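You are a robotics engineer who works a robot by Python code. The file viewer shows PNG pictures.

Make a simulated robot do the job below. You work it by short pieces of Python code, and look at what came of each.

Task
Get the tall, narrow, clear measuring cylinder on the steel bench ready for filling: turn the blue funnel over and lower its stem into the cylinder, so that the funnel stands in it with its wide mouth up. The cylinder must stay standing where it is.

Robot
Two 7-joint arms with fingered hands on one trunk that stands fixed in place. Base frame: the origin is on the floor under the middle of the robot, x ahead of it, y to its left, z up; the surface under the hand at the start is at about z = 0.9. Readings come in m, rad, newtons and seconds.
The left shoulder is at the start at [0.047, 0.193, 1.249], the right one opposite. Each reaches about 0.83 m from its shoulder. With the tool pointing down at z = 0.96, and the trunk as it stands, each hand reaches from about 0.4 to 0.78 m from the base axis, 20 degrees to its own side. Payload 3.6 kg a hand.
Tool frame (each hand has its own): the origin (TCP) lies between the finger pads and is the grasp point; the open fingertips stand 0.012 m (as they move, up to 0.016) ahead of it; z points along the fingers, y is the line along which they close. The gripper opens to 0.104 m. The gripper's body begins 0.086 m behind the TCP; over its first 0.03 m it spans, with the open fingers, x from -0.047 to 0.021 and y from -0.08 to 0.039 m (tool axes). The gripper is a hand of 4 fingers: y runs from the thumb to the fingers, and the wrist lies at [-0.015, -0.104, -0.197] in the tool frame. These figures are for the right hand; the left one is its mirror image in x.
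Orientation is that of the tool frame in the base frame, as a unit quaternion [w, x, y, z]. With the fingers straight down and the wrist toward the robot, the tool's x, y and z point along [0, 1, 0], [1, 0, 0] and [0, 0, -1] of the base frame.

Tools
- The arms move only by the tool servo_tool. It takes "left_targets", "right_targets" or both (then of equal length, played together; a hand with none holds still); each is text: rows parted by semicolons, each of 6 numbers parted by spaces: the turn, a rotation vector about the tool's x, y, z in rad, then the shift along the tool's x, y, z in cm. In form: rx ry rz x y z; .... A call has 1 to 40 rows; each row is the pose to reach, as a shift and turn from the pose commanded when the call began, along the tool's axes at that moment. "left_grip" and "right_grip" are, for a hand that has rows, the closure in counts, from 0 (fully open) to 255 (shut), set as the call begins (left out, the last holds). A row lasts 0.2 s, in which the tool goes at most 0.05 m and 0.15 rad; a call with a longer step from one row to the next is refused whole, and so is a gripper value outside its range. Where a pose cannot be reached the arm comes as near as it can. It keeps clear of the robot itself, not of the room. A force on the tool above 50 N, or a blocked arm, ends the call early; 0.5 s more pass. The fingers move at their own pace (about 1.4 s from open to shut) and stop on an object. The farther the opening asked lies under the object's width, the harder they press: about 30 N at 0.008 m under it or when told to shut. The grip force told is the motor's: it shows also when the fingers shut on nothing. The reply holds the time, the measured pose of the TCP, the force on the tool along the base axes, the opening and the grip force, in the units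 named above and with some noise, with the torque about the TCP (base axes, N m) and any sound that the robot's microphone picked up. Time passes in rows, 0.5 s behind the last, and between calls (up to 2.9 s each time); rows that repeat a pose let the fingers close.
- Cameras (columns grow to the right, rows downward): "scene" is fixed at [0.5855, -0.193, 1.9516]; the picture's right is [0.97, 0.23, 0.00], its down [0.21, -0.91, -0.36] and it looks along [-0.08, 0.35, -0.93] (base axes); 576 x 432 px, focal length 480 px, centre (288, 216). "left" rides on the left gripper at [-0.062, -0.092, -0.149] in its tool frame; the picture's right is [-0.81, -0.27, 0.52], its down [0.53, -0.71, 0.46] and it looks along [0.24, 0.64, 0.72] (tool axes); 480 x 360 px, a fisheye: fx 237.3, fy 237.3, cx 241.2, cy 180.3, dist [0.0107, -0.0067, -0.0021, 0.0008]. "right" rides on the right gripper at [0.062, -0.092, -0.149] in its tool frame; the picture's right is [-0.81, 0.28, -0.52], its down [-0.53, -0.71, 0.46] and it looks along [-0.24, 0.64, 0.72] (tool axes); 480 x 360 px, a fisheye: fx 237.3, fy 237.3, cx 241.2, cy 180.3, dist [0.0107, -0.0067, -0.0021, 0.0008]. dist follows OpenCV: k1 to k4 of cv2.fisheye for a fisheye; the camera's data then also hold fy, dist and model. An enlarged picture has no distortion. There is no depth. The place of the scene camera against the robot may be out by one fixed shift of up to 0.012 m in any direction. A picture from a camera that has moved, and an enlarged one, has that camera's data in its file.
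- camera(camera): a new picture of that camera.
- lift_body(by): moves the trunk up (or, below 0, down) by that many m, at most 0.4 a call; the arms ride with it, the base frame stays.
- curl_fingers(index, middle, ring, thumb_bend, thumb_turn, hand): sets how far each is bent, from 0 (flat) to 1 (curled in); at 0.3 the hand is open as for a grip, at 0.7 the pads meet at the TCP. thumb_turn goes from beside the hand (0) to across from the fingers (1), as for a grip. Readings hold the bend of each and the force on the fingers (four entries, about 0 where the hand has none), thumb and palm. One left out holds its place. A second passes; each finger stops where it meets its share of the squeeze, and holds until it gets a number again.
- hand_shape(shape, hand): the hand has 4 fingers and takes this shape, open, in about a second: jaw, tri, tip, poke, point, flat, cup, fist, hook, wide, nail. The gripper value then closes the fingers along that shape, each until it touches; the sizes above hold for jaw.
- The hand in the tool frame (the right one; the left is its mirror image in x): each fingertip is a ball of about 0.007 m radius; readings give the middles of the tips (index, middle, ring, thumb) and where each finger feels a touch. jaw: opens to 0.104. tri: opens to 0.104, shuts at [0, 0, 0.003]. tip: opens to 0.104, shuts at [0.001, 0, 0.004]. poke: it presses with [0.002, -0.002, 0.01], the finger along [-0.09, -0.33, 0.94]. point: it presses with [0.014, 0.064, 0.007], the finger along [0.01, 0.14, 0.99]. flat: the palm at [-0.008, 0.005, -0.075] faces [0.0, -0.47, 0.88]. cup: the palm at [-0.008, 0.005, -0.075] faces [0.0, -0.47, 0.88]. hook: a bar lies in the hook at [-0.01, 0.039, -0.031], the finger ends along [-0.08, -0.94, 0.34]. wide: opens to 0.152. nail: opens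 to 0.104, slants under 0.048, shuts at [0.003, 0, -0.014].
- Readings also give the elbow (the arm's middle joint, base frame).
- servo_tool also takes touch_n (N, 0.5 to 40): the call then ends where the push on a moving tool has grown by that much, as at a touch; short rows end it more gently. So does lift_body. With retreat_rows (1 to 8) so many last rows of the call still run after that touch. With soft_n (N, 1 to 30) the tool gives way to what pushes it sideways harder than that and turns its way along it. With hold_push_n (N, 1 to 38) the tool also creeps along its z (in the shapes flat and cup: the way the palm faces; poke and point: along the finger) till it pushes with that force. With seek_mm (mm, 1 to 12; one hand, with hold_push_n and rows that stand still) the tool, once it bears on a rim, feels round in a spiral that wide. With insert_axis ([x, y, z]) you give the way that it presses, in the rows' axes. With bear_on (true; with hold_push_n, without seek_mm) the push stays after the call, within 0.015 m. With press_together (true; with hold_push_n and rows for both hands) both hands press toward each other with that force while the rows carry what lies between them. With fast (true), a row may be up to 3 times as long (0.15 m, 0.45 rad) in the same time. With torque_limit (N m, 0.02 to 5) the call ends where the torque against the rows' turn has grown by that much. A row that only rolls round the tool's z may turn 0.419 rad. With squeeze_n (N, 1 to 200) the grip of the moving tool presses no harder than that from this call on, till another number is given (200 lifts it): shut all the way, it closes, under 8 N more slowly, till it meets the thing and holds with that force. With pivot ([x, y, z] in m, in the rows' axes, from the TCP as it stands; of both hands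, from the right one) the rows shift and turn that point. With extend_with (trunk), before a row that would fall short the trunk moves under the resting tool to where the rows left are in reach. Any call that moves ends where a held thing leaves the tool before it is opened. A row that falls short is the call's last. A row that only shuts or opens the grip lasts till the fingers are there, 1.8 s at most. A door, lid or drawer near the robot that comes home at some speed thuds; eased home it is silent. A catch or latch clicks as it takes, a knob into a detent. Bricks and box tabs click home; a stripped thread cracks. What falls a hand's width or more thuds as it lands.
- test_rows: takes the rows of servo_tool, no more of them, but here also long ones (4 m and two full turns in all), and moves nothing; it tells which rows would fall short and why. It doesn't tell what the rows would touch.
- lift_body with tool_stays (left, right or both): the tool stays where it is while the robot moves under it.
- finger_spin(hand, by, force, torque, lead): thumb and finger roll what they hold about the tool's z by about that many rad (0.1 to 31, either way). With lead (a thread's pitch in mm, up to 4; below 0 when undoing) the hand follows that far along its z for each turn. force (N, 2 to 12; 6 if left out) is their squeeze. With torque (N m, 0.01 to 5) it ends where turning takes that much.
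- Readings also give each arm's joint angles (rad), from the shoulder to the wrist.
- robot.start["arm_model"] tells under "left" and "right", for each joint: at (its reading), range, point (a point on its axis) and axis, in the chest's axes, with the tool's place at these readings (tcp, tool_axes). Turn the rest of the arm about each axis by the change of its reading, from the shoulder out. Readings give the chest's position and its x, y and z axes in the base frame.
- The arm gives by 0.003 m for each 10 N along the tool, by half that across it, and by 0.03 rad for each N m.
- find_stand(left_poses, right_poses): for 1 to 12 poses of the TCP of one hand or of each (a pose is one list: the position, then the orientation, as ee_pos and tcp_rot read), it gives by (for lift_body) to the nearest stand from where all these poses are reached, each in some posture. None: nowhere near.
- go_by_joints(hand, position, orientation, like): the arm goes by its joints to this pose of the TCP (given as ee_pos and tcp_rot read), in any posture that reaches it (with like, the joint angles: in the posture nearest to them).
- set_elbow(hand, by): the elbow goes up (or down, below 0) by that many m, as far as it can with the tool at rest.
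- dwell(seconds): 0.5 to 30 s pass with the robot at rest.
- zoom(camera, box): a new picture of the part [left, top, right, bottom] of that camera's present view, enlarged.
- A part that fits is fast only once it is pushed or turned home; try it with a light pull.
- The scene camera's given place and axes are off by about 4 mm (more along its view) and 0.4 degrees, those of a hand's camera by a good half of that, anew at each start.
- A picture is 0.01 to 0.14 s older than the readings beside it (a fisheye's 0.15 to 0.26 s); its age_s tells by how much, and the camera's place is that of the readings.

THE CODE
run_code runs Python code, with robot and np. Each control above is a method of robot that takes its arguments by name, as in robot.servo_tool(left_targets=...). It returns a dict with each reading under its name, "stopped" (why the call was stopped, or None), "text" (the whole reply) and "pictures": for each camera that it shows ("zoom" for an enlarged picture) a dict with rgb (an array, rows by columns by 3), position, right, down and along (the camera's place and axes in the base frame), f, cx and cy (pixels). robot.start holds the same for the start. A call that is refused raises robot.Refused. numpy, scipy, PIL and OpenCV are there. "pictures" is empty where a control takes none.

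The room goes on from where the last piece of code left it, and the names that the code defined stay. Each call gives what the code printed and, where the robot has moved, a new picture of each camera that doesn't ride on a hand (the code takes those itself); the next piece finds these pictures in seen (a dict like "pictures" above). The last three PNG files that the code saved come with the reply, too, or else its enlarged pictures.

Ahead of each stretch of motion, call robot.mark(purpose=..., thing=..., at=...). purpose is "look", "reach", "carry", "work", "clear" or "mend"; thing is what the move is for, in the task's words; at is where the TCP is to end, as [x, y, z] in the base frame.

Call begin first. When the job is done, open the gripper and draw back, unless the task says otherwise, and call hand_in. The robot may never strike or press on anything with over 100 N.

Request:
begin()

```text
The code runs in /workdir/runs/start0.
t: 0.0
left_ee_pos: [0.4475, 0.2744, 1.3707]
left_tcp_rot: [0.0, 0.707, 0.707, 0.0]
left_wrist_force: [-0.8, 0.2, 0.0]
left_moment: [0.01, 0.02, -0.03]
left_width: 0.1037
left_gripper_force: 0.0
left_shape: jaw
left_bend: [0.3, 0.3, 0.3, 0.3, 0.97]
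left_finger forces: [0.0, 0.0, 0.0, 0.1, 0.1, 0.0]
left_fingertips: [[-0.006, 0.0583, 0.0028], [0.0112, 0.0596, 0.0037], [0.0276, 0.0596, 0.0001], [0.0, -0.0589, 0.0025]]
left_joint angles: [0.098, 2.238, 0.852, 1.672, 1.958, -1.391, 0.585]
left_elbow: [0.1155, 0.4241, 1.4479]
right_ee_pos: [0.407, -0.105, 1.4259]
right_tcp_rot: [-0.001, 0.707, 0.707, 0.001]
right_wrist_force: [0.1, 0.8, -0.1]
right_moment: [0.0, 0.0, 0.0]
right_width: 0.1038
right_gripper_force: 0.1
right_shape: jaw
right_bend: [0.3, 0.3, 0.3, 0.3, 0.97]
right_finger forces: [0.0, 0.1, 0.1, 0.0, 0.0, 0.0]
right_fingertips: [[0.0058, 0.0584, 0.0037], [-0.0105, 0.0593, 0.0042], [-0.028, 0.0596, -0.0004], [0.0003, -0.0592, 0.002]]
right_joint angles: [2.592, 0.553, -1.147, 1.606, -1.524, 2.011, -2.07]
right_elbow: [0.257, -0.335, 1.437]
trunk travel left (down, up): [-0.475, 0.061]
chest position: [0.0279, -0.0001, 1.2555]
chest axes: [[0.9416, 0.0, -0.3368], [0.0, 1.0, 0.0], [0.3368, 0.0, 0.9416]]
at 0 s; pictures: scene
```

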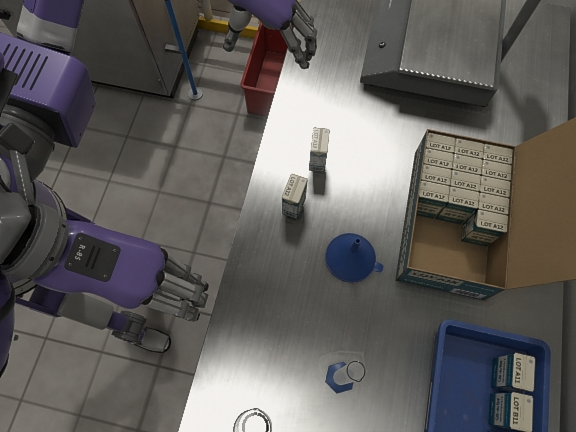

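```python
import numpy as np, json
from PIL import Image
print(robot.start.keys())
for k,v in robot.start.items():
    if k not in('pictures','text'): print(k, v)
s=robot.start['pictures']['scene']
print({k:v for k,v in s.items() if k!='rgb'})
z1=robot.zoom(camera='scene',box=[310,215,400,295])
z2=robot.zoom(camera='scene',box=[305,335,395,410])
Image.fromarray(z1['pictures']['zoom']['rgb']).save('z1.png')
Image.fromarray(z2['pictures']['zoom']['rgb']).save('z2.png')
print({k:v for k,v in z1['pictures']['zoom'].items() if k!='rgb'})
print({k:v for k,v in z2['pictures']['zoom'].items() if k!='rgb'})
r=robot.camera(camera='right'); l=robot.camera(camera='left')
Image.fromarray(np.hstack([l['pictures']['left']['rgb'],r['pictures']['right']['rgb']])).save('lr.png')
print({k:v for k,v in r['pictures']['right'].items() if k!='rgb'})
```

```text
dict_keys(['stopped', 'text', 't', 'left_ee_pos', 'left_tcp_rot', 'left_wrist_force', 'left_moment', 'left_width', 'left_gripper_force', 'left_shape', 'left_bend', 'left_finger forces', 'left_fingertips', 'left_joint angles', 'left_elbow', 'right_ee_pos', 'right_tcp_rot', 'right_wrist_force', 'right_moment', 'right_width', 'right_gripper_force', 'right_shape', 'right_bend', 'right_finger forces', 'right_fingertips', 'right_joint angles', 'right_elbow', 'trunk travel left (down, up)', 'chest position', 'chest axes', 'pictures', 'arm_model'])
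stopped None
t 0.0
left_ee_pos [0.4475, 0.2744, 1.3707]
left_tcp_rot [0.0, 0.707, 0.707, 0.0]
left_wrist_force [-0.8, 0.2, 0.0]
left_moment [0.01, 0.02, -0.03]
left_width 0.1037
left_gripper_force 0.0
left_shape jaw
left_bend [0.3, 0.3, 0.3, 0.3, 0.97]
left_finger forces [0.0, 0.0, 0.0, 0.1, 0.1, 0.0]
left_fingertips [[-0.006, 0.0583, 0.0028], [0.0112, 0.0596, 0.0037], [0.0276, 0.0596, 0.0001], [0.0, -0.0589, 0.0025]]
left_joint angles [0.098, 2.238, 0.852, 1.672, 1.958, -1.391, 0.585]
left_elbow [0.1155, 0.4241, 1.4479]
right_ee_pos [0.407, -0.105, 1.4259]
right_tcp_rot [-0.001, 0.707, 0.707, 0.001]
right_wrist_force [0.1, 0.8, -0.1]
right_moment [0.0, 0.0, 0.0]
right_width 0.1038
right_gripper_force 0.1
right_shape jaw
right_bend [0.3, 0.3, 0.3, 0.3, 0.97]
right_finger forces [0.0, 0.1, 0.1, 0.0, 0.0, 0.0]
right_fingertips [[0.0058, 0.0584, 0.0037], [-0.0105, 0.0593, 0.0042], [-0.028, 0.0596, -0.0004], [0.0003, -0.0592, 0.002]]
right_joint angles [2.592, 0.553, -1.147, 1.606, -1.524, 2.011, -2.07]
right_elbow [0.257, -0.335, 1.437]
trunk travel left (down, up) [-0.475, 0.061]
chest position [0.0279, -0.0001, 1.2555]
chest axes [[0.9416, 0.0, -0.3368], [0.0, 1.0, 0.0], [0.3368, 0.0, 0.9416]]
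arm_model {'left': {'at': [0.09756, 2.23769, 0.85224, 1.67168, 1.95826, -1.39033, 0.58469], 'range': [[-1.15192, 2.96706], [-0.40143, 2.56563], [-2.56563, 2.56563], [0.03491, 2.51327], [-2.86234, 2.86234], [-2.00713, 2.00713], [-3.00197, 3.00197]], 'point': [[0.02, 0.1246, 0.0], [0.02, 0.1926, 0.0], [0.0144, 0.2662, 0.0576], [0.0186, 0.4242, 0.2111], [0.074, 0.3956, 0.285], [0.1916, 0.2894, 0.4001], [0.2376, 0.2895, 0.3699]], 'axis': [[0.0, -1.0, 0.0], [0.9953, 0.0, 0.0973], [0.0602, -0.7858, -0.6156], [0.7995, 0.4072, -0.4416], [-0.6007, 0.5423, -0.5875], [-0.3023, -0.8343, -0.461], [-0.8359, -0.0004, 0.5488]], 'slides': [False, False, False, False, False, False, False], 'tcp': [0.3565, 0.2745, 0.2496], 'tool_axes': [[-0.0007, 1.0, -0.0004], [0.9414, 0.0008, 0.3373], [0.3373, -0.0001, -0.9414]]}, 'right': {'at': [2.59216, 0.55275, -1.14668, 1.6057, -1.5235, 2.00992, -2.06996], 'range': [[-1.15192, 2.96706], [-0.40143, 2.56563], [-2.56563, 2.56563], [0.03491, 2.51327], [-2.86234, 2.86234], [-2.00713, 2.00713], [-3.00197, 3.00197]], 'point': [[0.02, -0.1246, 0.0], [0.02, -0.1926, 0.0], [0.0616, -0.2418, 0.0679], [0.1557, -0.3338, 0.2446], [0.1578, -0.2752, 0.3214], [0.135, -0.1198, 0.4384], [0.181, -0.1198, 0.4082]], 'axis': [[0.0, -1.0, 0.0], [0.8528, 0.0, -0.5222], [0.4445, -0.5251, 0.7258], [-0.8901, -0.3502, 0.2917], [-0.1165, 0.7935, 0.5973], [-0.4823, 0.4806, -0.7324], [0.8354, 0.0006, -0.5497]], 'slides': [False, False, False, False, False, False, False], 'tcp': [0.2997, -0.1046, 0.2878], 'tool_axes': [[0.0006, 1.0, 0.0021], [0.9417, -0.0013, 0.3363], [0.3364, 0.0018, -0.9417]]}}
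{'position': array([ 0.5855, -0.193 ,  1.9516]), 'right': array([0.9739, 0.2271, 0.    ]), 'down': array([ 0.2122, -0.9101, -0.3559]), 'along': array([-0.0808,  0.3466, -0.9345]), 'f': 480.3, 'cx': 288.0, 'cy': 216.0, 'age_s': 0.095}
{'position': array([ 0.5855, -0.193 ,  1.9516]), 'right': array([0.9739, 0.2271, 0.    ]), 'down': array([ 0.2122, -0.9101, -0.3559]), 'along': array([-0.0808,  0.3466, -0.9345]), 'f': 2593.8, 'cx': -73.8, 'cy': 5.4, 'age_s': 0.095}
{'position': array([ 0.5855, -0.193 ,  1.9516]), 'right': array([0.9739, 0.2271, 0.    ]), 'down': array([ 0.2122, -0.9101, -0.3559]), 'along': array([-0.0808,  0.3466, -0.9345]), 'f': 2766.7, 'cx': -69.1, 'cy': -685.4, 'age_s': 0.095}
{'position': array([ 0.3143, -0.0438,  1.5742]), 'right': array([ 0.2736, -0.8117,  0.5161]), 'down': array([-0.7131, -0.5313, -0.4575]), 'along': array([ 0.6455, -0.2429, -0.7241]), 'f': 237.3, 'cx': 241.2, 'cy': 180.3, 'fy': 237.3, 'dist': array([ 0.0107, -0.0067, -0.0021,  0.0008]), 'model': 'fisheye', 'age_s': 0.186}
at 0 s; pictures: z1.png, z2.png, lr.png
```

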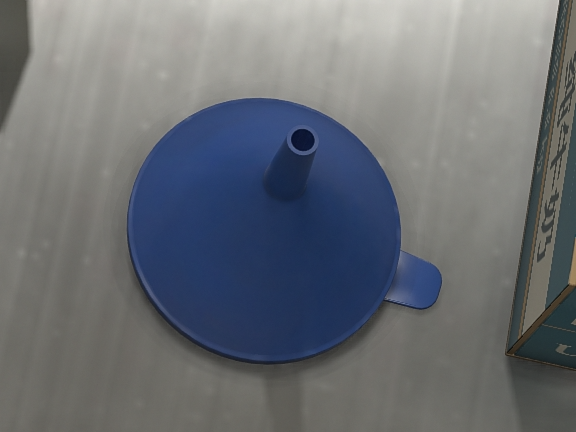

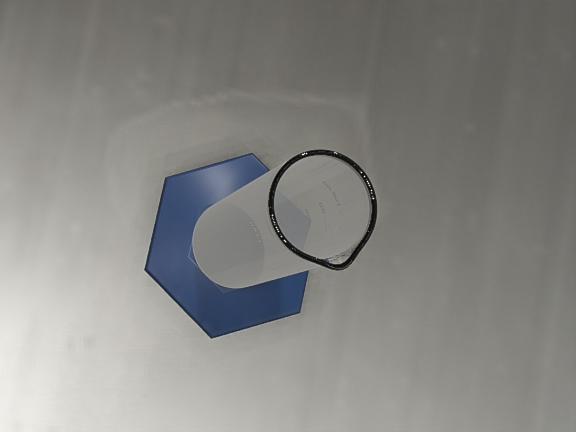

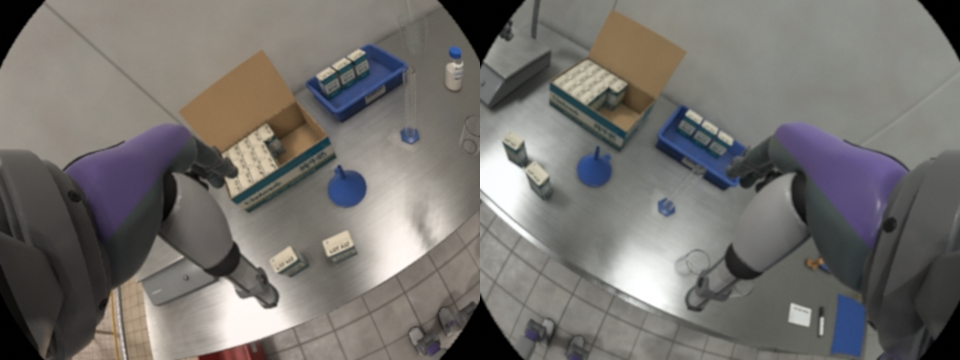

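```python
P={}
P['sF']=z1['pictures']['zoom']; P['sC']=z2['pictures']['zoom']
def Z(name,cam,box):
    p=robot.zoom(camera=cam,box=box)['pictures']['zoom']; P[name]=p
    Image.fromarray(p['rgb']).save(name+'.png'); print(name,p['rgb'].shape,{k:v for k,v in p.items() if k!='rgb'})
    return p
Z('lF','left',[310,150,390,215]); Z('lC','left',[360,55,470,155]); Z('rF','right',[75,135,155,195])
```

```text
lF (480, 480, 3) {'position': array([0.3561, 0.2127, 1.52  ]), 'right': array([-0.2736, -0.8104, -0.518 ]), 'down': array([-0.7133,  0.5323, -0.4559]), 'along': array([ 0.6453,  0.2448, -0.7237]), 'f': 1116.3, 'cx': -333.0, 'cy': 227.6, 'age_s': 0.223}
lC (480, 480, 3) {'position': array([0.3561, 0.2127, 1.52  ]), 'right': array([-0.2736, -0.8104, -0.518 ]), 'down': array([-0.7133,  0.5323, -0.4559]), 'along': array([ 0.6453,  0.2448, -0.7237]), 'f': 411.4, 'cx': -225.7, 'cy': 457.0, 'age_s': 0.223}
rF (480, 480, 3) {'position': array([ 0.3143, -0.0438,  1.5742]), 'right': array([ 0.2736, -0.8117,  0.5161]), 'down': array([-0.7131, -0.5313, -0.4575]), 'along': array([ 0.6455, -0.2429, -0.7241]), 'f': 1017.9, 'cx': 866.8, 'cy': 320.0, 'age_s': 0.186}
at 0 s; pictures: lF.png, lC.png, rF.png
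```

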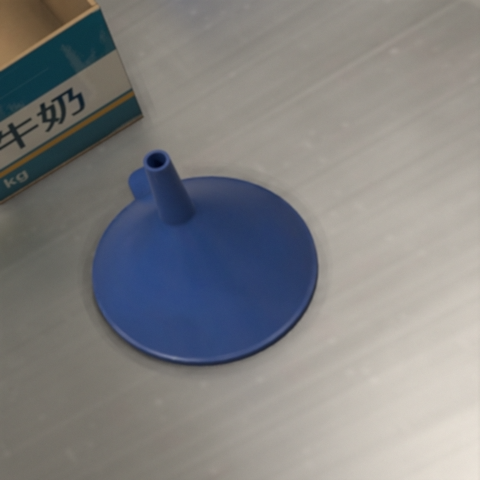

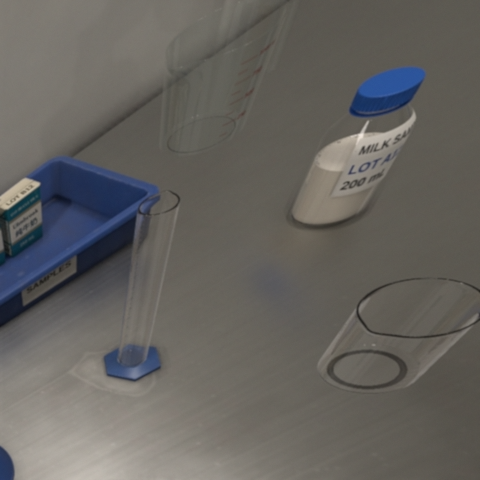

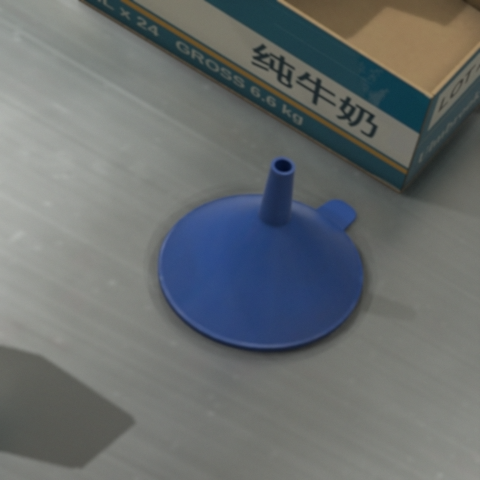

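```python
Z('rC','right',[160,150,250,225]); Z('rW','right',[130,130,330,330]); Z('lW','left',[330,0,480,180])
```

```text
rC (480, 480, 3) {'position': array([ 0.3143, -0.0438,  1.5742]), 'right': array([ 0.2736, -0.8117,  0.5161]), 'down': array([-0.7131, -0.5313, -0.4575]), 'along': array([ 0.6455, -0.2429, -0.7241]), 'f': 1206.9, 'cx': 434.3, 'cy': 200.9, 'age_s': 0.186}
rW (480, 480, 3) {'position': array([ 0.3143, -0.0438,  1.5742]), 'right': array([ 0.2736, -0.8117,  0.5161]), 'down': array([-0.7131, -0.5313, -0.4575]), 'along': array([ 0.6455, -0.2429, -0.7241]), 'f': 456.7, 'cx': 270.9, 'cy': 110.5, 'age_s': 0.186}
lW (480, 480, 3) {'position': array([0.3561, 0.2127, 1.52  ]), 'right': array([-0.2736, -0.8104, -0.518 ]), 'down': array([-0.7133,  0.5323, -0.4559]), 'along': array([ 0.6453,  0.2448, -0.7237]), 'f': 224.0, 'cx': -0.4, 'cy': 480.1, 'age_s': 0.223}
at 0 s; pictures: rC.png, rW.png, lW.png
```

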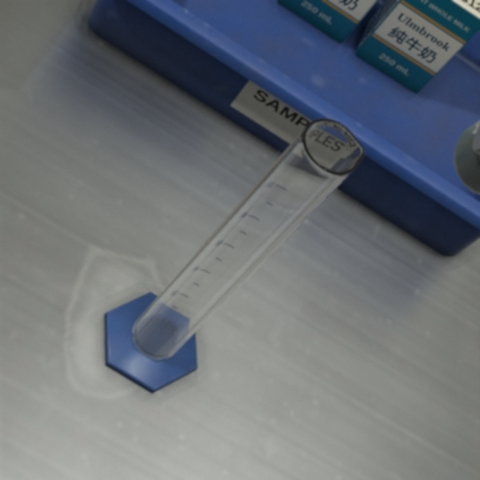

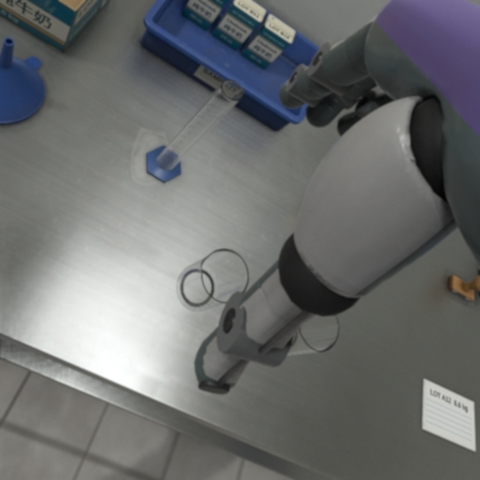

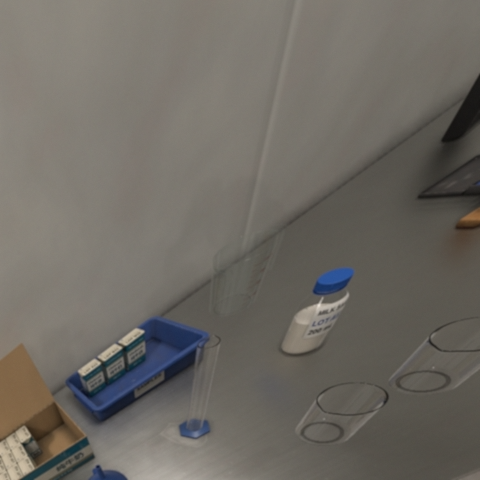

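```python
def ray(p,u,v):
    d=p['along']+p['right']*(u-p['cx'])/p['f']+p['down']*(v-p['cy'])/p['f']
    return np.array(p['position']),d/np.linalg.norm(d)
def tri(obs):
    A=np.zeros((3,3));b=np.zeros(3);R=[]
    for n,u,v in obs:
        o,d=ray(P[n],u,v);M=np.eye(3)-np.outer(d,d);A+=M;b+=M@o;R.append((o,M))
    x=np.linalg.solve(A,b)
    return x,[np.round(np.linalg.norm(M@(x-o)),4) for o,M in R]
def onz(n,u,v,z):
    o,d=ray(P[n],u,v);return o+d*(z-o[2])/d[2]
def proj(p,X):
    d=np.array(X)-p['position'];w=d@p['along']
    return np.stack([p['cx']+p['f']*(d@p['right'])/w,p['cy']+p['f']*(d@p['down'])/w],-1)
np.set_printoptions(precision=4,suppress=True,linewidth=150)
print('tip',tri([('sF',302,140),('lF',157,160),('rF',283,166)]),tri([('lF',157,160),('rF',283,166)]))
print('mouth c',tri([('sF',264,230),('lF',205,270),('rF',262,272)]),tri([('lF',205,270),('rF',262,272)]))
print('stem root',tri([('sF',287,183),('lF',177,212),('rF',275,217)]))
print('cyl top',tri([('sC',323,207),('lC',159,202),('rC',332,147)]),tri([('lC',159,202),('rC',332,147)]))
print('cyl base',tri([('sC',227,245),('lC',132,362),('rC',152,342)]))
for n,pts in [('sF',[(128,228),(401,230),(264,98),(264,363),(441,280)]),('sC',[(145,269),(165,177),(252,153),(310,215),(300,313),(212,337)])]:
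    for u,v in pts: print(n,onz(n,u,v,0.903))
P['s']=s
for nm,(u,v) in dict(carton1=(293,205),carton2=(318,160),box_near_r=(398,280),box_near_l=(421,150),tray=(435,335),beaker=(252,425),edge1=(180,430),edge2=(290,40)).items():
    print(nm,onz('s',u,v,0.9))
```

```text
tip (array([0.6581, 0.1326, 1.0248]), [np.float64(0.0039), np.float64(0.0043), np.float64(0.0016)]) (array([0.666 , 0.1345, 1.015 ]), [np.float64(0.0008), np.float64(0.0008)])
mouth c (array([0.6576, 0.1324, 0.9022]), [np.float64(0.0029), np.float64(0.0026), np.float64(0.0006)]) (array([0.6616, 0.1338, 0.8967]), [np.float64(0.0004), np.float64(0.0004)])
stem root (array([0.6595, 0.1328, 0.9689]), [np.float64(0.0036), np.float64(0.0042), np.float64(0.0016)])
cyl top (array([ 0.6847, -0.1269,  1.1506]), [np.float64(0.0034), np.float64(0.0045), np.float64(0.0021)]) (array([ 0.6941, -0.1309,  1.142 ]), [np.float64(0.0012), np.float64(0.0012)])
cyl base (array([ 0.6837, -0.1272,  0.9041]), [np.float64(0.0042), np.float64(0.0045), np.float64(0.003)])
sF [0.5998 0.1179 0.903 ]
sF [0.7113 0.1431 0.903 ]
sF [0.6448 0.1875 0.903 ]
sF [0.6658 0.0743 0.903 ]
sF [0.7311 0.1255 0.903 ]
sC [ 0.6527 -0.1432  0.903 ]
sC [ 0.6535 -0.1106  0.903 ]
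sC [ 0.6826 -0.0953  0.903 ]
sC [ 0.707  -0.1116  0.903 ]
sC [ 0.7095 -0.1452  0.903 ]
sC [ 0.6805 -0.1602  0.903 ]
carton1 [0.4998 0.2268 0.9   ]
carton2 [0.5328 0.3568 0.9   ]
box_near_r [0.7681 0.104  0.9   ]
box_near_l [0.7752 0.4417 0.9   ]
tray [0.863 0.003 0.9  ]
beaker [ 0.5262 -0.2571  0.9   ]
edge1 [ 0.388  -0.2988  0.9   ]
edge2 [0.3834 0.6977 0.9   ]
at 0 s; pictures: none, as the robot has not moved
```

```python
Z('sH','scene',[20,200,220,350]); Z('lK','left',[255,215,375,295]); Z('rK','right',[5,115,95,210])
```

```text
sH (432, 576, 3) {'position': array([ 0.5855, -0.193 ,  1.9516]), 'right': array([0.9739, 0.2271, 0.    ]), 'down': array([ 0.2122, -0.9101, -0.3559]), 'along': array([-0.0808,  0.3466, -0.9345]), 'f': 1383.3, 'cx': 771.8, 'cy': 46.1, 'age_s': 0.095}
lK (480, 480, 3) {'position': array([0.3561, 0.2127, 1.52  ]), 'right': array([-0.2736, -0.8104, -0.518 ]), 'down': array([-0.7133,  0.5323, -0.4559]), 'along': array([ 0.6453,  0.2448, -0.7237]), 'f': 756.4, 'cx': -44.5, 'cy': -40.5, 'age_s': 0.223}
rK (480, 480, 3) {'position': array([ 0.3143, -0.0438,  1.5742]), 'right': array([ 0.2736, -0.8117,  0.5161]), 'down': array([-0.7131, -0.5313, -0.4575]), 'along': array([ 0.6455, -0.2429, -0.7241]), 'f': 533.7, 'cx': 857.0, 'cy': 306.4, 'age_s': 0.186}
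at 0 s; pictures: sH.png, lK.png, rK.png
```

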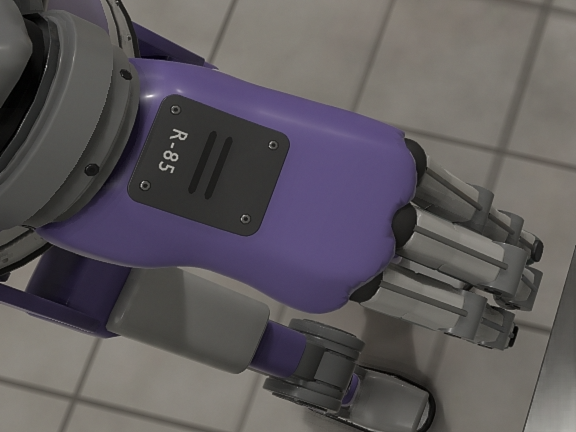

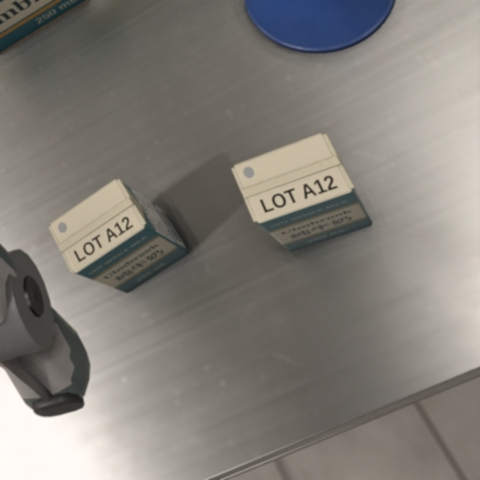

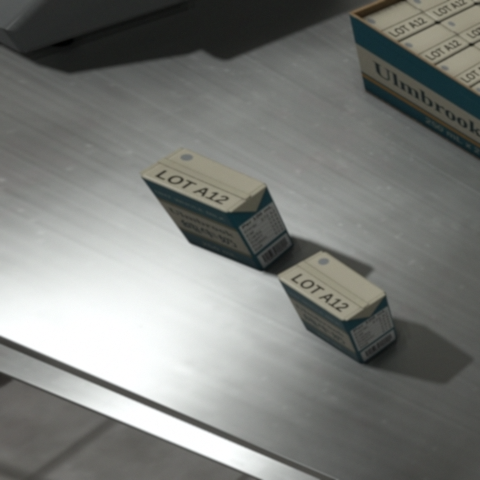

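```python
print('carton1 corners')
for a,b in [((232,167),(320,250)),((324,134),(386,293)),((354,187),(343,322)),((254,223),(277,276))]:
    print(tri([('lK',)+a,('rK',)+b]))
print('beaker top',tri([('lC',421,308),('rW',225,276)]),'base',tri([('lC',367,370),('rW',197,288)]))
print('box corner bottom',tri([('lF',143,118),('rF',403,191)]),'top',tri([('lF',100,8),('rF',432,98)]))
from scipy.spatial.transform import Rotation as Rot, Slerp
from scipy.optimize import least_squares
AM=robot.start['arm_model']['right']
q0=np.array(AM['at']);rng=np.array(AM['range']);pt=np.array(AM['point']);ax=np.array(AM['axis']);ax/=np.linalg.norm(ax,axis=1)[:,None]
Cp=np.array(robot.start['chest position']);CR=np.array(robot.start['chest axes']).T
def fk(q,full=False):
    R=np.eye(3);t=np.zeros(3);pts=[]
    for i in range(7):
        pts.append(Cp+CR@(R@pt[i]+t))
        Ri=Rot.from_rotvec(ax[i]*(q[i]-q0[i])).as_matrix()
        t=t+R@(pt[i]-Ri@pt[i]);R=R@Ri
    p=Cp+CR@(R@np.array(AM['tcp'])+t);Rt=CR@R@np.array(AM['tool_axes']).T
    return (p,Rt,np.array(pts)) if full else (p,Rt)
print(fk(q0,True))
def pose_R(psi,theta,xup):
    z=np.array([np.cos(psi)*np.cos(theta),np.sin(psi)*np.cos(theta),np.sin(theta)])
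    up=np.array([0,0,1.]);x=up-z*(up@z);x/=np.linalg.norm(x)
    if not xup:x=-x
    return np.stack([x,np.cross(z,x),z],1)
def ik(p,R,qi,w=0.01):
    def f(q):
        pp,RR=fk(q);return np.r_[(pp-p)*10,Rot.from_matrix(RR.T@R).as_rotvec(),w*(q-qi)]
    r=least_squares(f,np.clip(qi,rng[:,0]+1e-3,rng[:,1]-1e-3),bounds=(rng[:,0],rng[:,1]))
    return r.x,np.linalg.norm(r.fun[:6])
D=np.radians
rs=np.random.RandomState(0)
for nm,p,R in [('pick',np.array([0.662,0.134,0.972]),pose_R(D(0),D(-15),False)),('put',np.array([0.692,-0.13,1.157]),pose_R(D(30),D(15),True))]:
    print(nm)
    for k in range(14):
        qi=rs.uniform(rng[:,0],rng[:,1]) if k else q0
        q,e=ik(p,R,qi,0.002)
        if e<0.005: print(q,fk(q,True)[2][3])
```

```text
carton1 corners
(array([0.5307, 0.2604, 0.9974]), [np.float64(0.0013), np.float64(0.0013)])
(array([0.5257, 0.1994, 0.9906]), [np.float64(0.0005), np.float64(0.0005)])
(array([0.4869, 0.2027, 0.9929]), [np.float64(0.0024), np.float64(0.0024)])
(array([0.4956, 0.2666, 0.9907]), [np.float64(0.0011), np.float64(0.0011)])
beaker top (array([ 0.5414, -0.2668,  0.981 ]), [np.float64(0.0006), np.float64(0.0006)]) base (array([ 0.5418, -0.2667,  0.8837]), [np.float64(0.0004), np.float64(0.0004)])
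box corner bottom (array([0.78  , 0.1046, 0.8852]), [np.float64(0.0013), np.float64(0.0013)]) top (array([0.777 , 0.1048, 1.0029]), [np.float64(0.0), np.float64(0.0)])
(array([ 0.407 , -0.1047,  1.4256]), array([[ 0.0013,  1.    , -0.0004],
       [ 1.    , -0.0013,  0.0018],
       [ 0.0018, -0.0005, -1.    ]]), array([[ 0.0467, -0.1247,  1.2488],
       [ 0.0467, -0.1927,  1.2488],
       [ 0.1088, -0.2419,  1.2987],
       [ 0.2569, -0.3339,  1.4334],
       [ 0.2847, -0.2753,  1.505 ],
       [ 0.3027, -0.1199,  1.6228],
       [ 0.3358, -0.1199,  1.5789]]))
pick
[ 1.1357  0.0521 -1.0206  1.2088 -0.0094 -0.3615 -0.707 ] [ 0.2802 -0.1842  1.0399]
[ 0.9626 -0.1024 -0.6669  1.2089 -2.8623  0.3971  1.755 ] [ 0.2444 -0.1429  1.0108]
[ 0.8901 -0.2142 -0.4741  1.2087  0.3866 -0.4444 -1.7193] [ 0.2259 -0.1134  1.0042]
[ 1.0362 -0.0231 -0.8276  1.2087  0.1573 -0.3716 -1.083 ] [ 0.2608 -0.1641  1.0217]
[ 1.0211 -0.0374 -0.7963  1.2087  0.1828 -0.3754 -1.1432] [ 0.2576 -0.1602  1.0193]
[ 0.8748 -0.2448 -0.426   1.209  -2.7361  0.4586  1.3456] [ 0.2215 -0.1055  1.0038]
[ 0.8224 -0.4014 -0.1899  1.2091 -2.6813  0.534   1.0068] [ 0.2035 -0.0658  1.009 ]
[ 0.8225 -0.4014 -0.1894  1.2087  0.4607 -0.534  -2.1354] [ 0.2036 -0.0658  1.009 ]
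[ 1.5777  0.1309 -1.7723  1.2089 -0.4367 -0.4897  0.4916] [ 0.3403 -0.2051  1.1398]
[ 0.991  -0.0688 -0.7314  1.2087  0.2334 -0.385  -1.2669] [ 0.251  -0.1519  1.0147]
put
[ 0.8013 -0.1538 -0.0265  1.5848  2.4408  0.3093 -0.9081] [ 0.2091 -0.1442  0.9852]
[ 1.1005  0.4781 -0.8669  1.5846  2.3188  0.8899  0.0699] [ 0.2577 -0.3165  1.0529]
[ 0.8299 -0.4014  0.2486  1.585   0.0534 -0.2117  1.2035] [ 0.2073 -0.0775  1.0056]
[ 1.1686  0.5234 -0.9789  1.5851 -0.7912 -0.9482 -3.002 ] [ 0.2652 -0.3277  1.0692]
[ 0.8299 -0.4014  0.2486  1.585   0.0537 -0.2117  1.2032] [ 0.2073 -0.0775  1.0056]
[ 1.4219  0.614  -1.3634  1.5851 -0.6728 -1.1154 -2.7863] [ 0.2887 -0.3491  1.1257]
[ 0.8364  0.0778 -0.2751  1.5852 -0.8885 -0.4937  2.687 ] [ 0.2189 -0.2091  0.9875]
[ 1.1685  0.5234 -0.9788  1.5851 -0.7913 -0.9481 -3.002 ] [ 0.2652 -0.3277  1.0692]
at 0 s; pictures: none, as the robot has not moved
```

```python
robot.mark(purpose='reach',thing='blue funnel',at=[0.662,0.134,0.972])
r=robot.hand_shape(shape='tip',hand='right')
print(r['text'])
Z('rH','right',[180,60,420,340]); Z('sH2','scene',[80,220,240,360])
```

```text
t: 0.9
left_ee_pos: [0.4475, 0.2744, 1.3707]
left_tcp_rot: [0.0, 0.707, 0.707, 0.0]
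left_wrist_force: [0.9, 0.5, -0.3]
left_moment: [0.02, -0.01, -0.01]
left_width: 0.1037
left_gripper_force: 0.0
left_shape: jaw
left_bend: [0.3, 0.3, 0.3, 0.3, 0.97]
left_finger forces: [0.1, 0.1, 0.0, 0.0, 0.1, 0.0]
left_fingertips: [[-0.006, 0.0583, 0.0028], [0.0112, 0.0596, 0.0037], [0.0276, 0.0596, 0.0001], [0.0, -0.0589, 0.0025]]
left_joint angles: [0.098, 2.238, 0.852, 1.672, 1.958, -1.391, 0.585]
left_elbow: [0.1155, 0.4241, 1.4479]
right_ee_pos: [0.407, -0.105, 1.4259]
right_tcp_rot: [-0.001, 0.707, 0.707, 0.001]
right_wrist_force: [-0.3, -0.3, -0.6]
right_moment: [0.01, 0.03, -0.02]
right_width: 0.0986
right_gripper_force: 0.1
right_shape: tip
right_bend: [0.31, 0.9, 0.92, 0.3, 0.97]
right_finger forces: [0.0, 0.0, 0.0, 0.0, 0.0, 0.0]
right_fingertips: [[0.0, 0.0583, 0.0023], [-0.0094, -0.0045, -0.0419], [-0.0252, -0.007, -0.0497], [0.0003, -0.0592, 0.002]]
right_joint angles: [2.592, 0.553, -1.147, 1.606, -1.524, 2.011, -2.07]
right_elbow: [0.257, -0.335, 1.437]
trunk travel left (down, up): [-0.475, 0.061]
chest position: [0.0279, -0.0001, 1.2555]
chest axes: [[0.9416, 0.0, -0.3368], [0.0, 1.0, 0.0], [0.3368, 0.0, 0.9416]]
rH (480, 480, 3) {'position': array([ 0.3143, -0.0438,  1.5742]), 'right': array([ 0.2734, -0.8117,  0.5162]), 'down': array([-0.7132, -0.5312, -0.4575]), 'along': array([ 0.6455, -0.243 , -0.7241]), 'f': 271.8, 'cx': 121.8, 'cy': 193.0, 'age_s': 0.188}
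sH2 (432, 576, 3) {'position': array([ 0.5855, -0.193 ,  1.9516]), 'right': array([0.9739, 0.2271, 0.    ]), 'down': array([ 0.2122, -0.9101, -0.3559]), 'along': array([-0.0808,  0.3466, -0.9345]), 'f': 1482.2, 'cx': 683.0, 'cy': -12.3, 'age_s': 0.098}
at 1 s; pictures: scene, rH.png, sH2.png
```

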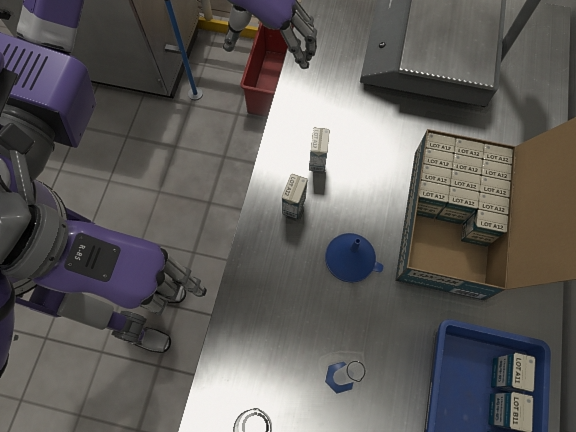

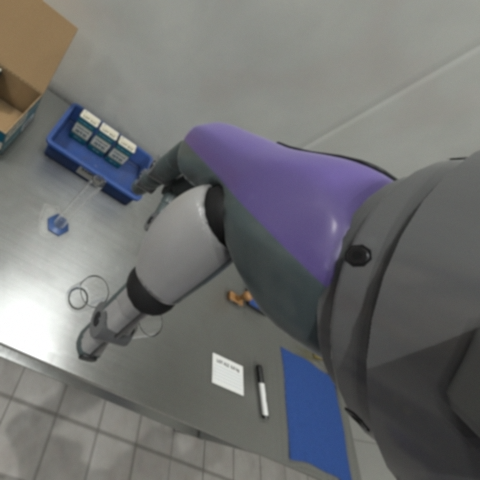

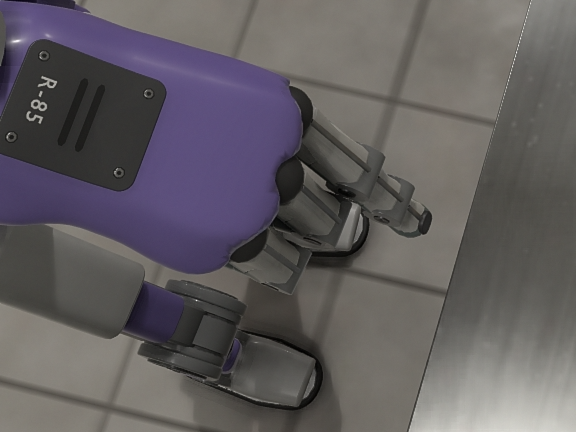

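```python
r=robot.curl_fingers(middle=0.22,ring=0.22,hand='right')
print('\n'.join(l for l in r['text'].split('\n') if not l.startswith('left')))
Z('sH2','scene',[80,220,240,360])
def quatR(q): return Rot.from_quat([q[1],q[2],q[3],q[0]]).as_matrix()
def cur(r): return np.array(r['right_ee_pos']),quatR(r['right_tcp_rot'])
def rows(p0,R0,poses):
    out=[]
    for p,R in poses:
        rv=Rot.from_matrix(R0.T@R).as_rotvec();t=R0.T@(p-p0)*100
        out.append(' '.join('%.4f'%v for v in rv)+' '+' '.join('%.3f'%v for v in t))
    return '; '.join(out)
p0,R0=cur(r)
Rp=pose_R(D(0),D(-15),False); G=np.array([0.662,0.134,0.972])
pre=G-0.09*Rp[:,2]+np.array([0,0,0.02])
t=robot.test_rows(right_targets=rows(p0,R0,[(pre,Rp),(G,Rp)]))
print(t['text'])
```

```text
t: 2.2
right_ee_pos: [0.407, -0.105, 1.4259]
right_tcp_rot: [-0.001, 0.707, 0.707, 0.001]
right_wrist_force: [0.1, -0.1, -0.8]
right_mean force: [0.2, 0.11, -0.08]
right_moment: [0.02, 0.01, 0.01]
right_width: 0.1029
right_gripper_force: 0.1
right_shape: fingers
right_bend: [0.31, 0.73, 0.75, 0.3, 0.97]
right_finger forces: [0.0, 0.1, 0.0, 0.0, 0.1, 0.1]
right_fingertips: [[0.001, 0.0579, 0.0017], [-0.0101, 0.0153, -0.0147], [-0.0259, 0.0104, -0.0214], [0.0008, -0.0596, 0.0012]]
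right_joint angles: [2.592, 0.553, -1.147, 1.606, -1.524, 2.011, -2.07]
right_elbow: [0.257, -0.335, 1.437]
trunk travel left (down, up): [-0.475, 0.061]
chest position: [0.0279, -0.0001, 1.2555]
chest axes: [[0.9416, 0.0, -0.3368], [0.0, 1.0, 0.0], [0.3368, 0.0, 0.9416]]
sH2 (432, 576, 3) {'position': array([ 0.5855, -0.193 ,  1.9516]), 'right': array([0.9739, 0.2271, 0.    ]), 'down': array([ 0.2122, -0.9101, -0.3559]), 'along': array([-0.0808,  0.3466, -0.9345]), 'f': 1482.2, 'cx': 683.0, 'cy': -12.3, 'age_s': 0.101}
right hand would fall short: row 1, 2 (row 1: joint 5 at its end (1 is at the shoulder); short by 0.12 m and 0.471 rad; another posture of the arm reaches the last pose; with extend_with the robot looks for a place from which the rows are in reach)
right fingertips at the last pose, as now bent (base frame): [[0.664, 0.192, 0.97], [0.65, 0.149, 0.985], [0.648, 0.144, 1.003], [0.664, 0.074, 0.971]]
at 2 s; pictures: scene, sH2.png
```

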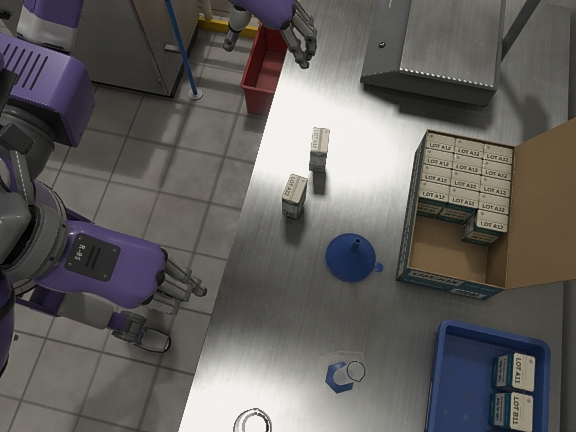

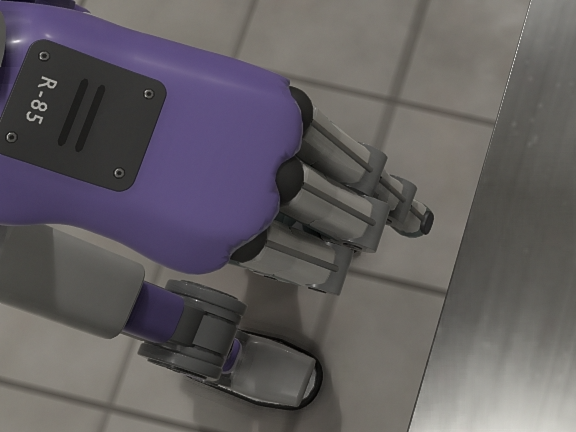

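```python
c=robot.camera(camera='right'); print(c['text']); print(c.keys())
Z('sH2','scene',[80,220,240,360]); Z('rH','right',[220,100,330,210])
```

```text
taken
dict_keys(['stopped', 'text', 'taken', 'pictures'])
sH2 (432, 576, 3) {'position': array([ 0.5855, -0.193 ,  1.9516]), 'right': array([0.9739, 0.2271, 0.    ]), 'down': array([ 0.2122, -0.9101, -0.3559]), 'along': array([-0.0808,  0.3466, -0.9345]), 'f': 1482.2, 'cx': 683.0, 'cy': -12.3, 'age_s': 0.101}
rH (480, 480, 3) {'position': array([ 0.3143, -0.0438,  1.5742]), 'right': array([ 0.2736, -0.8117,  0.5161]), 'down': array([-0.7131, -0.5312, -0.4574]), 'along': array([ 0.6454, -0.2428, -0.7242]), 'f': 956.8, 'cx': 88.8, 'cy': 353.4, 'age_s': 0.158}
at 2 s; pictures: sH2.png, rH.png
```

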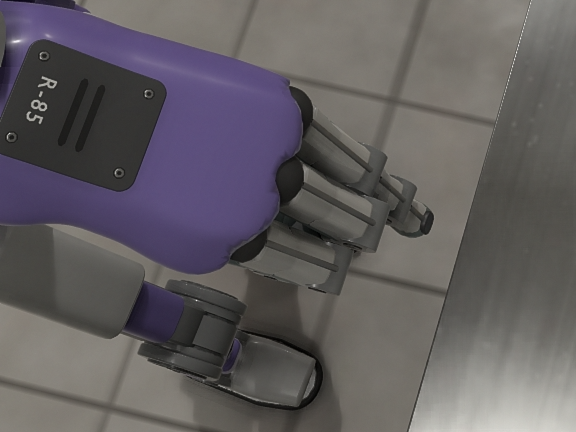

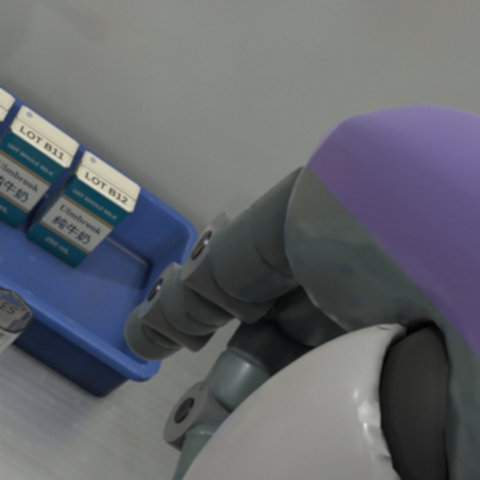

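```python
def flip_path(pA,RA,pB,RB,sign,n):
    # roll about hand axis + residual slerp
    h=np.array([0,0.602,0.7987]);h/=np.linalg.norm(h)
    Rroll=RA@Rot.from_rotvec(h*sign*np.pi).as_matrix()
    res=Rot.from_matrix(RB@Rroll.T).as_rotvec()
    out=[]
    for s_ in np.linspace(0,1,n+1)[1:]:
        out.append((pA+(pB-pA)*s_,Rot.from_rotvec(res*s_).as_matrix()@RA@Rot.from_rotvec(h*sign*np.pi*s_).as_matrix()))
    return out
Cy=np.array([0.692,-0.13,1.157])
for psi in [0,10,20,30,40]:
    Rp=pose_R(D(psi),D(-15),False);pre=G-0.09*Rp[:,2]+np.array([0,0,0.02])
    t=robot.test_rows(right_targets=rows(p0,R0,[(pre,Rp),(G,Rp)]))
    print(psi,t['text'].split('\n')[0][:170])
    if 'fall short' in t['text'].split('\n')[0]: continue
    for psi2 in [30,45,60,75]:
        for sign in [1,-1]:
            RB=pose_R(D(psi2),D(15),True)
            path=[(pre,Rp),(G,Rp),(G+[0,0,0.08],Rp)]+flip_path(G+[0,0,0.08],Rp,Cy+[0,0,0.08],RB,sign,6)+[(Cy,RB)]
            t=robot.test_rows(right_targets=rows(p0,R0,path))
            print('   ',psi2,sign,t['text'].split('\n')[0][:170])
```

```text
0 right hand would fall short: row 1, 2 (row 1: joint 5 at its end (1 is at the shoulder); short by 0.12 m and 0.471 rad; another posture of the arm reaches the last pose; 
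10 right hand would fall short: row 1, 2 (row 1: joint 5 at its end (1 is at the shoulder); short by 0.144 m and 0.593 rad; another posture of the arm reaches the last pose;
20 right hand would fall short: row 1, 2 (row 1: joint 5, 7 at its end (1 is at the shoulder); short by 0.132 m and 0.593 rad; another posture of the arm reaches the last po
30 right hand would fall short: row 1, 2 (row 1: joint 5, 7 at its end (1 is at the shoulder); short by 0.12 m and 0.576 rad; another posture of the arm reaches the last pos
40 right hand would fall short: row 1, 2 (row 1: joint 5, 7 at its end (1 is at the shoulder); short by 0.106 m and 0.541 rad; another posture of the arm reaches the last po
at 2 s; pictures: scene
```

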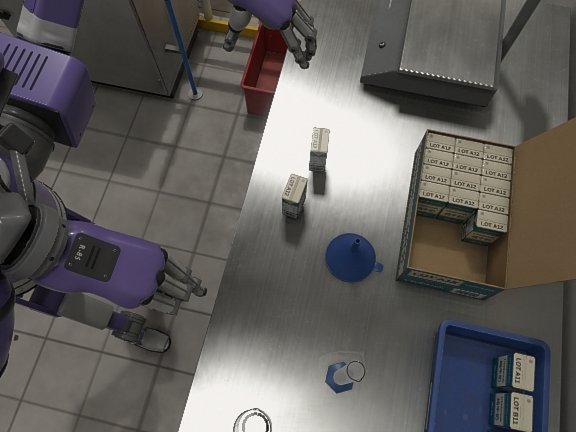

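```python
CAM=np.array([0.062,-0.092,-0.149])
Rp=pose_R(D(0),D(-15),False);pre=G-0.085*Rp[:,2]+np.array([0,0,0.02])
qA,e=ik(pre,Rp,np.array([1.2,0.15,-1.15,1.3,-0.3,-0.4,-0.4]),0.003);print(qA,e)
for s_ in np.linspace(0,1,11):
    q=q0+(qA-q0)*s_;p,R,pts=fk(q,True);print(round(s_,1),p,'cam',p+R@CAM,'wr',pts[5],'el',pts[3])
def follow(q,path):
    Q=[]
    for p,R in path:
        q,e=ik(p,R,q,0.003);Q.append(np.r_[q,e,fk(q,True)[2][3][2]])
    return np.array(Q)
qG=follow(qA,[(pre+(G-pre)*s_,Rp) for s_ in np.linspace(0,1,5)]+[(G+[0,0,0.08*s_],Rp) for s_ in np.linspace(0,1,5)]);print(qG[[4,-1]])
for psi2 in [20,35,50,65]:
    for sign in [1,-1]:
        RB=pose_R(D(psi2),D(15),True)
        path=flip_path(G+[0,0,0.08],Rp,Cy+[0,0,0.08],RB,sign,24)+[(Cy+[0,0,0.04],RB),(Cy,RB)]
        Q=follow(qG[-1][:7],path);print(psi2,sign,'maxstep',np.abs(np.diff(Q[:,:7],axis=0)).max().round(2));print(Q[[5,11,17,23,25]])
```

```text
[ 1.1611  0.2209 -1.2061  1.6758 -0.1366 -0.7006 -0.4231] 6.212640069527143e-06
0.0 [ 0.407  -0.1047  1.4256] cam [ 0.3152 -0.0428  1.5747] wr [ 0.3027 -0.1199  1.6228] el [ 0.2569 -0.3339  1.4334]
0.1 [ 0.4191 -0.0227  1.382 ] cam [ 0.35   -0.0155  1.5543] wr [ 0.3508 -0.1038  1.579 ] el [ 0.2851 -0.3245  1.4037]
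0.2 [0.4126 0.0523 1.3559] cam [0.3854 0.0036 1.5331] wr [ 0.3913 -0.0878  1.529 ] el [ 0.3087 -0.3149  1.3696]
0.3 [0.403  0.1131 1.3503] cam [0.4251 0.0139 1.5058] wr [ 0.4231 -0.0721  1.4741] el [ 0.3271 -0.3052  1.3318]
0.4 [0.4057 0.1559 1.3588] cam [0.4682 0.0172 1.4654] wr [ 0.4459 -0.0567  1.4158] el [ 0.3397 -0.2954  1.2912]
0.5 [0.4299 0.1799 1.3673] cam [0.5088 0.0164 1.4067] wr [ 0.4592 -0.0415  1.3557] el [ 0.346  -0.2855  1.2487]
0.6 [0.475  0.1876 1.3588] cam [0.5375 0.0151 1.3292] wr [ 0.4632 -0.0266  1.2953] el [ 0.3458 -0.2755  1.2053]
0.7 [0.5303 0.1827 1.3192] cam [0.5453 0.016  1.2385] wr [ 0.458  -0.012   1.2361] el [ 0.339  -0.2653  1.1621]
0.8 [0.5779 0.1697 1.2433] cam [0.5269 0.0207 1.1448] wr [0.4441 0.0022 1.1796] el [ 0.3256 -0.2551  1.1202]
0.9 [0.5991 0.1527 1.1364] cam [0.483  0.0296 1.0597] wr [0.4222 0.0161 1.1271] el [ 0.3059 -0.2448  1.0805]
1.0 [0.5799 0.134  1.014 ] cam [0.4199 0.042  0.9927] wr [0.3932 0.0296 1.0796] el [ 0.2803 -0.2345  1.0441]
[[ 1.227   0.0982 -1.1839  1.2088 -0.1458 -0.3702 -0.3995  0.      1.0586]
 [ 1.3961  0.1622 -1.2438  1.3784  0.0761 -0.5373 -0.442   0.      1.1022]]
20 1 maxstep 0.27
[[ 1.1604  0.1166 -0.7885  1.5559 -0.0665 -0.7413  0.0057  0.      1.05  ]
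 [ 0.9664 -0.0744 -0.3701  1.6792 -0.2461 -0.7601  0.4457  0.      1.0126]
 [ 0.8887 -0.3866  0.0183  1.7254 -0.3865 -0.573   0.864   0.      1.0166]
 [ 0.9356 -0.4014  0.0958  1.6443 -0.8811 -0.4376  2.0625  0.      1.0257]
 [ 0.8214 -0.4014  0.1374  1.5393 -1.2653 -0.2582  2.4839  0.      1.0056]]
20 -1 maxstep 0.11
[[ 1.4913  0.2709 -1.4369  1.5187 -0.2663 -0.8103 -0.756   0.      1.1257]
 [ 1.6688  0.3589 -1.678   1.5668 -0.3373 -1.0782 -1.2458  0.      1.1722]
 [ 1.8795  0.436  -1.9026  1.6086 -0.2619 -1.3116 -1.845   0.      1.229 ]
 [ 2.1206  0.473  -2.1135  1.6439 -0.096  -1.5072 -2.5015  0.      1.2932]
 [ 1.962   0.4172 -2.1679  1.5389 -0.1944 -1.5438 -2.3849  0.      1.2464]]
35 1 maxstep 0.14
[[ 1.1811  0.163  -0.8063  1.5552  0.0432 -0.681  -0.0285  0.      1.0555]
 [ 0.9968  0.0325 -0.3871  1.6735  0.015  -0.7089  0.367   0.      1.0173]
 [ 0.9143 -0.2026 -0.0124  1.7254  0.0418 -0.6341  0.7218  0.      1.0074]
 [ 0.9635 -0.4014  0.2697  1.6947  0.105  -0.4821  1.1577  0.      1.0289]
 [ 0.8209 -0.3004  0.1927  1.5903  0.2285 -0.2676  1.1615  0.      0.9957]]
35 -1 maxstep 0.11
[[ 1.4944  0.3074 -1.4358  1.5317 -0.2555 -0.722  -0.7521  0.      1.1275]
 [ 1.6704  0.4336 -1.6759  1.598  -0.3882 -0.9093 -1.1964  0.      1.1745]
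 [ 1.8887  0.5435 -1.9141  1.6461 -0.3868 -1.0727 -1.7529  0.      1.2317]
 [ 2.1455  0.6162 -2.1496  1.6947 -0.2974 -1.2099 -2.3848  0.      1.2947]
 [ 1.9781  0.5594 -2.1903  1.5904 -0.428  -1.275  -2.2672  0.      1.2495]]
50 1 maxstep 0.15
[[ 1.2108  0.2119 -0.8363  1.5469  0.1598 -0.6163 -0.0614  0.      1.0634]
 [ 1.0491  0.1587 -0.4419  1.6393  0.2834 -0.6357  0.3083  0.      1.0299]
 [ 0.9627  0.0144 -0.087   1.6641  0.4378 -0.6319  0.6582  0.      1.0116]
 [ 0.9855 -0.1795  0.2268  1.6406  0.5811 -0.6335  1.0185  0.      1.019 ]
 [ 0.8487 -0.0737  0.1241  1.5353  0.8444 -0.4091  0.8624  0.      0.9903]]
50 -1 maxstep 0.1
[[ 1.4984  0.3408 -1.4345  1.5374 -0.2429 -0.6297 -0.7496  0.      1.1297]
 [ 1.6605  0.4986 -1.6551  1.6021 -0.4603 -0.722  -1.1361  0.      1.1741]
 [ 1.8675  0.6338 -1.8821  1.625  -0.5721 -0.8038 -1.6171  0.      1.2273]
 [ 2.1127  0.7367 -2.1097  1.6408 -0.5927 -0.8709 -2.191   0.      1.2829]
 [ 1.939   0.6806 -2.1321  1.5357 -0.753  -0.9635 -2.0684  0.      1.2396]]
65 1 maxstep 0.22
[[ 1.251   0.2626 -0.8815  1.5309  0.2842 -0.5453 -0.094   0.      1.0743]
 [ 1.133   0.2999 -0.5543  1.5768  0.5799 -0.5241  0.2437  0.      1.0533]
 [ 1.0564  0.2727 -0.2691  1.5425  0.9028 -0.5249  0.5727  0.      1.0383]
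 [ 1.0367  0.1822 -0.0132  1.4827  1.1251 -0.5859  0.981   0.      1.0314]
 [ 0.9303  0.1368  0.0268  1.373   1.4145 -0.5371  0.5843  0.      1.0076]]
65 -1 maxstep 0.09
[[ 1.5036  0.3709 -1.4333  1.5358 -0.2279 -0.5336 -0.7491  0.      1.1321]
 [ 1.6247  0.5504 -1.5941  1.5792 -0.5622 -0.5129 -1.0674  0.      1.1678]
 [ 1.766   0.7008 -1.7279  1.5455 -0.892  -0.4974 -1.3955  0.      1.2062]
 [ 1.931   0.8208 -1.8458  1.4832 -1.1549 -0.5031 -1.7866  0.      1.2447]
 [ 1.7844  0.7591 -1.8861  1.3736 -1.3227 -0.6426 -1.6582  0.      1.208 ]]
at 2 s; pictures: none, as the robot has not moved
```

```python
def Rq(R):
    x,y,z,w=Rot.from_matrix(R).as_quat();return [float(w),float(x),float(y),float(z)]
def show(r): print('\n'.join(l for l in r['text'].split('\n') if not l.startswith('left')))
TH=D(12)
Rp=pose_R(D(5),-TH,False);pre=G-0.085*Rp[:,2]+np.array([0,0,0.022])
qA,e=ik(pre,Rp,np.array([1.2,0.22,-1.25,1.6,-0.14,-0.7,-0.4]),0.003);print(pre,qA,e)
Lp=np.array(robot.start['left_ee_pos']);LR=quatR(robot.start['left_tcp_rot'])
Lpts=np.array([Lp+LR@np.array([x,y,z]) for x in(-0.024,0.047) for y in (-0.07,0,0.07) for z in np.linspace(-0.13,0.01,8)]+[Lp+LR@np.array([-0.062,-0.092,-0.149])])
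Hp=np.array([[x,y,z] for x in(0.024,-0.047) for y in (-0.07,0,0.085) for z in np.linspace(-0.13,0.012,8)]+[CAM])
md=min(np.min(np.linalg.norm((fk(q)[0]+Hp@fk(q)[1].T)[:,None]-Lpts[None],axis=2)) for q in [q0+(qA-q0)*s_ for s_ in np.linspace(0,1,40)])
print('gap to left hand',md)
if md>0.025:
    robot.mark(purpose='reach',thing='blue funnel',at=[float(v) for v in pre])
    r=robot.go_by_joints(hand='right',position=[float(v) for v in pre],orientation=Rq(Rp),like=[float(v) for v in qA])
    show(r)
    c=robot.camera(camera='right')['pictures']['right'];P['r1']=c;Image.fromarray(c['rgb']).resize((960,720)).save('r1.png')
```

```text
[0.5792 0.1268 1.0117] [ 1.1818  0.2964 -1.2487  1.6838 -0.153  -0.5612 -0.3961] 2.248366471843467e-06
gap to left hand 0.06687168916467458
t: 5.8
right_ee_pos: [0.578, 0.1271, 1.0128]
right_tcp_rot: [0.628, -0.033, 0.777, 0.027]
right_wrist_force: [-0.5, -0.4, -1.2]
right_moment: [0.02, -0.02, -0.03]
right_width: 0.1026
right_gripper_force: 0.0
right_shape: fingers
right_bend: [0.31, 0.22, 0.22, 0.34, 0.97]
right_finger forces: [0.0, 0.0, 0.0, 0.0, 0.0, 0.1]
right_fingertips: [[0.0, 0.0582, 0.0021], [-0.0104, 0.072, 0.0019], [-0.0277, 0.0716, -0.0043], [0.0008, -0.0596, 0.0012]]
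right_joint angles: [1.154, 0.288, -1.216, 1.684, -0.134, -0.559, -0.445]
right_elbow: [0.2795, -0.2543, 1.0419]
trunk travel left (down, up): [-0.475, 0.061]
chest position: [0.0279, -0.0001, 1.2557]
chest axes: [[0.9417, 0.0, -0.3366], [0.0, 1.0, 0.0], [0.3366, 0.0, 0.9417]]
at 6 s; pictures: scene, r1.png
```

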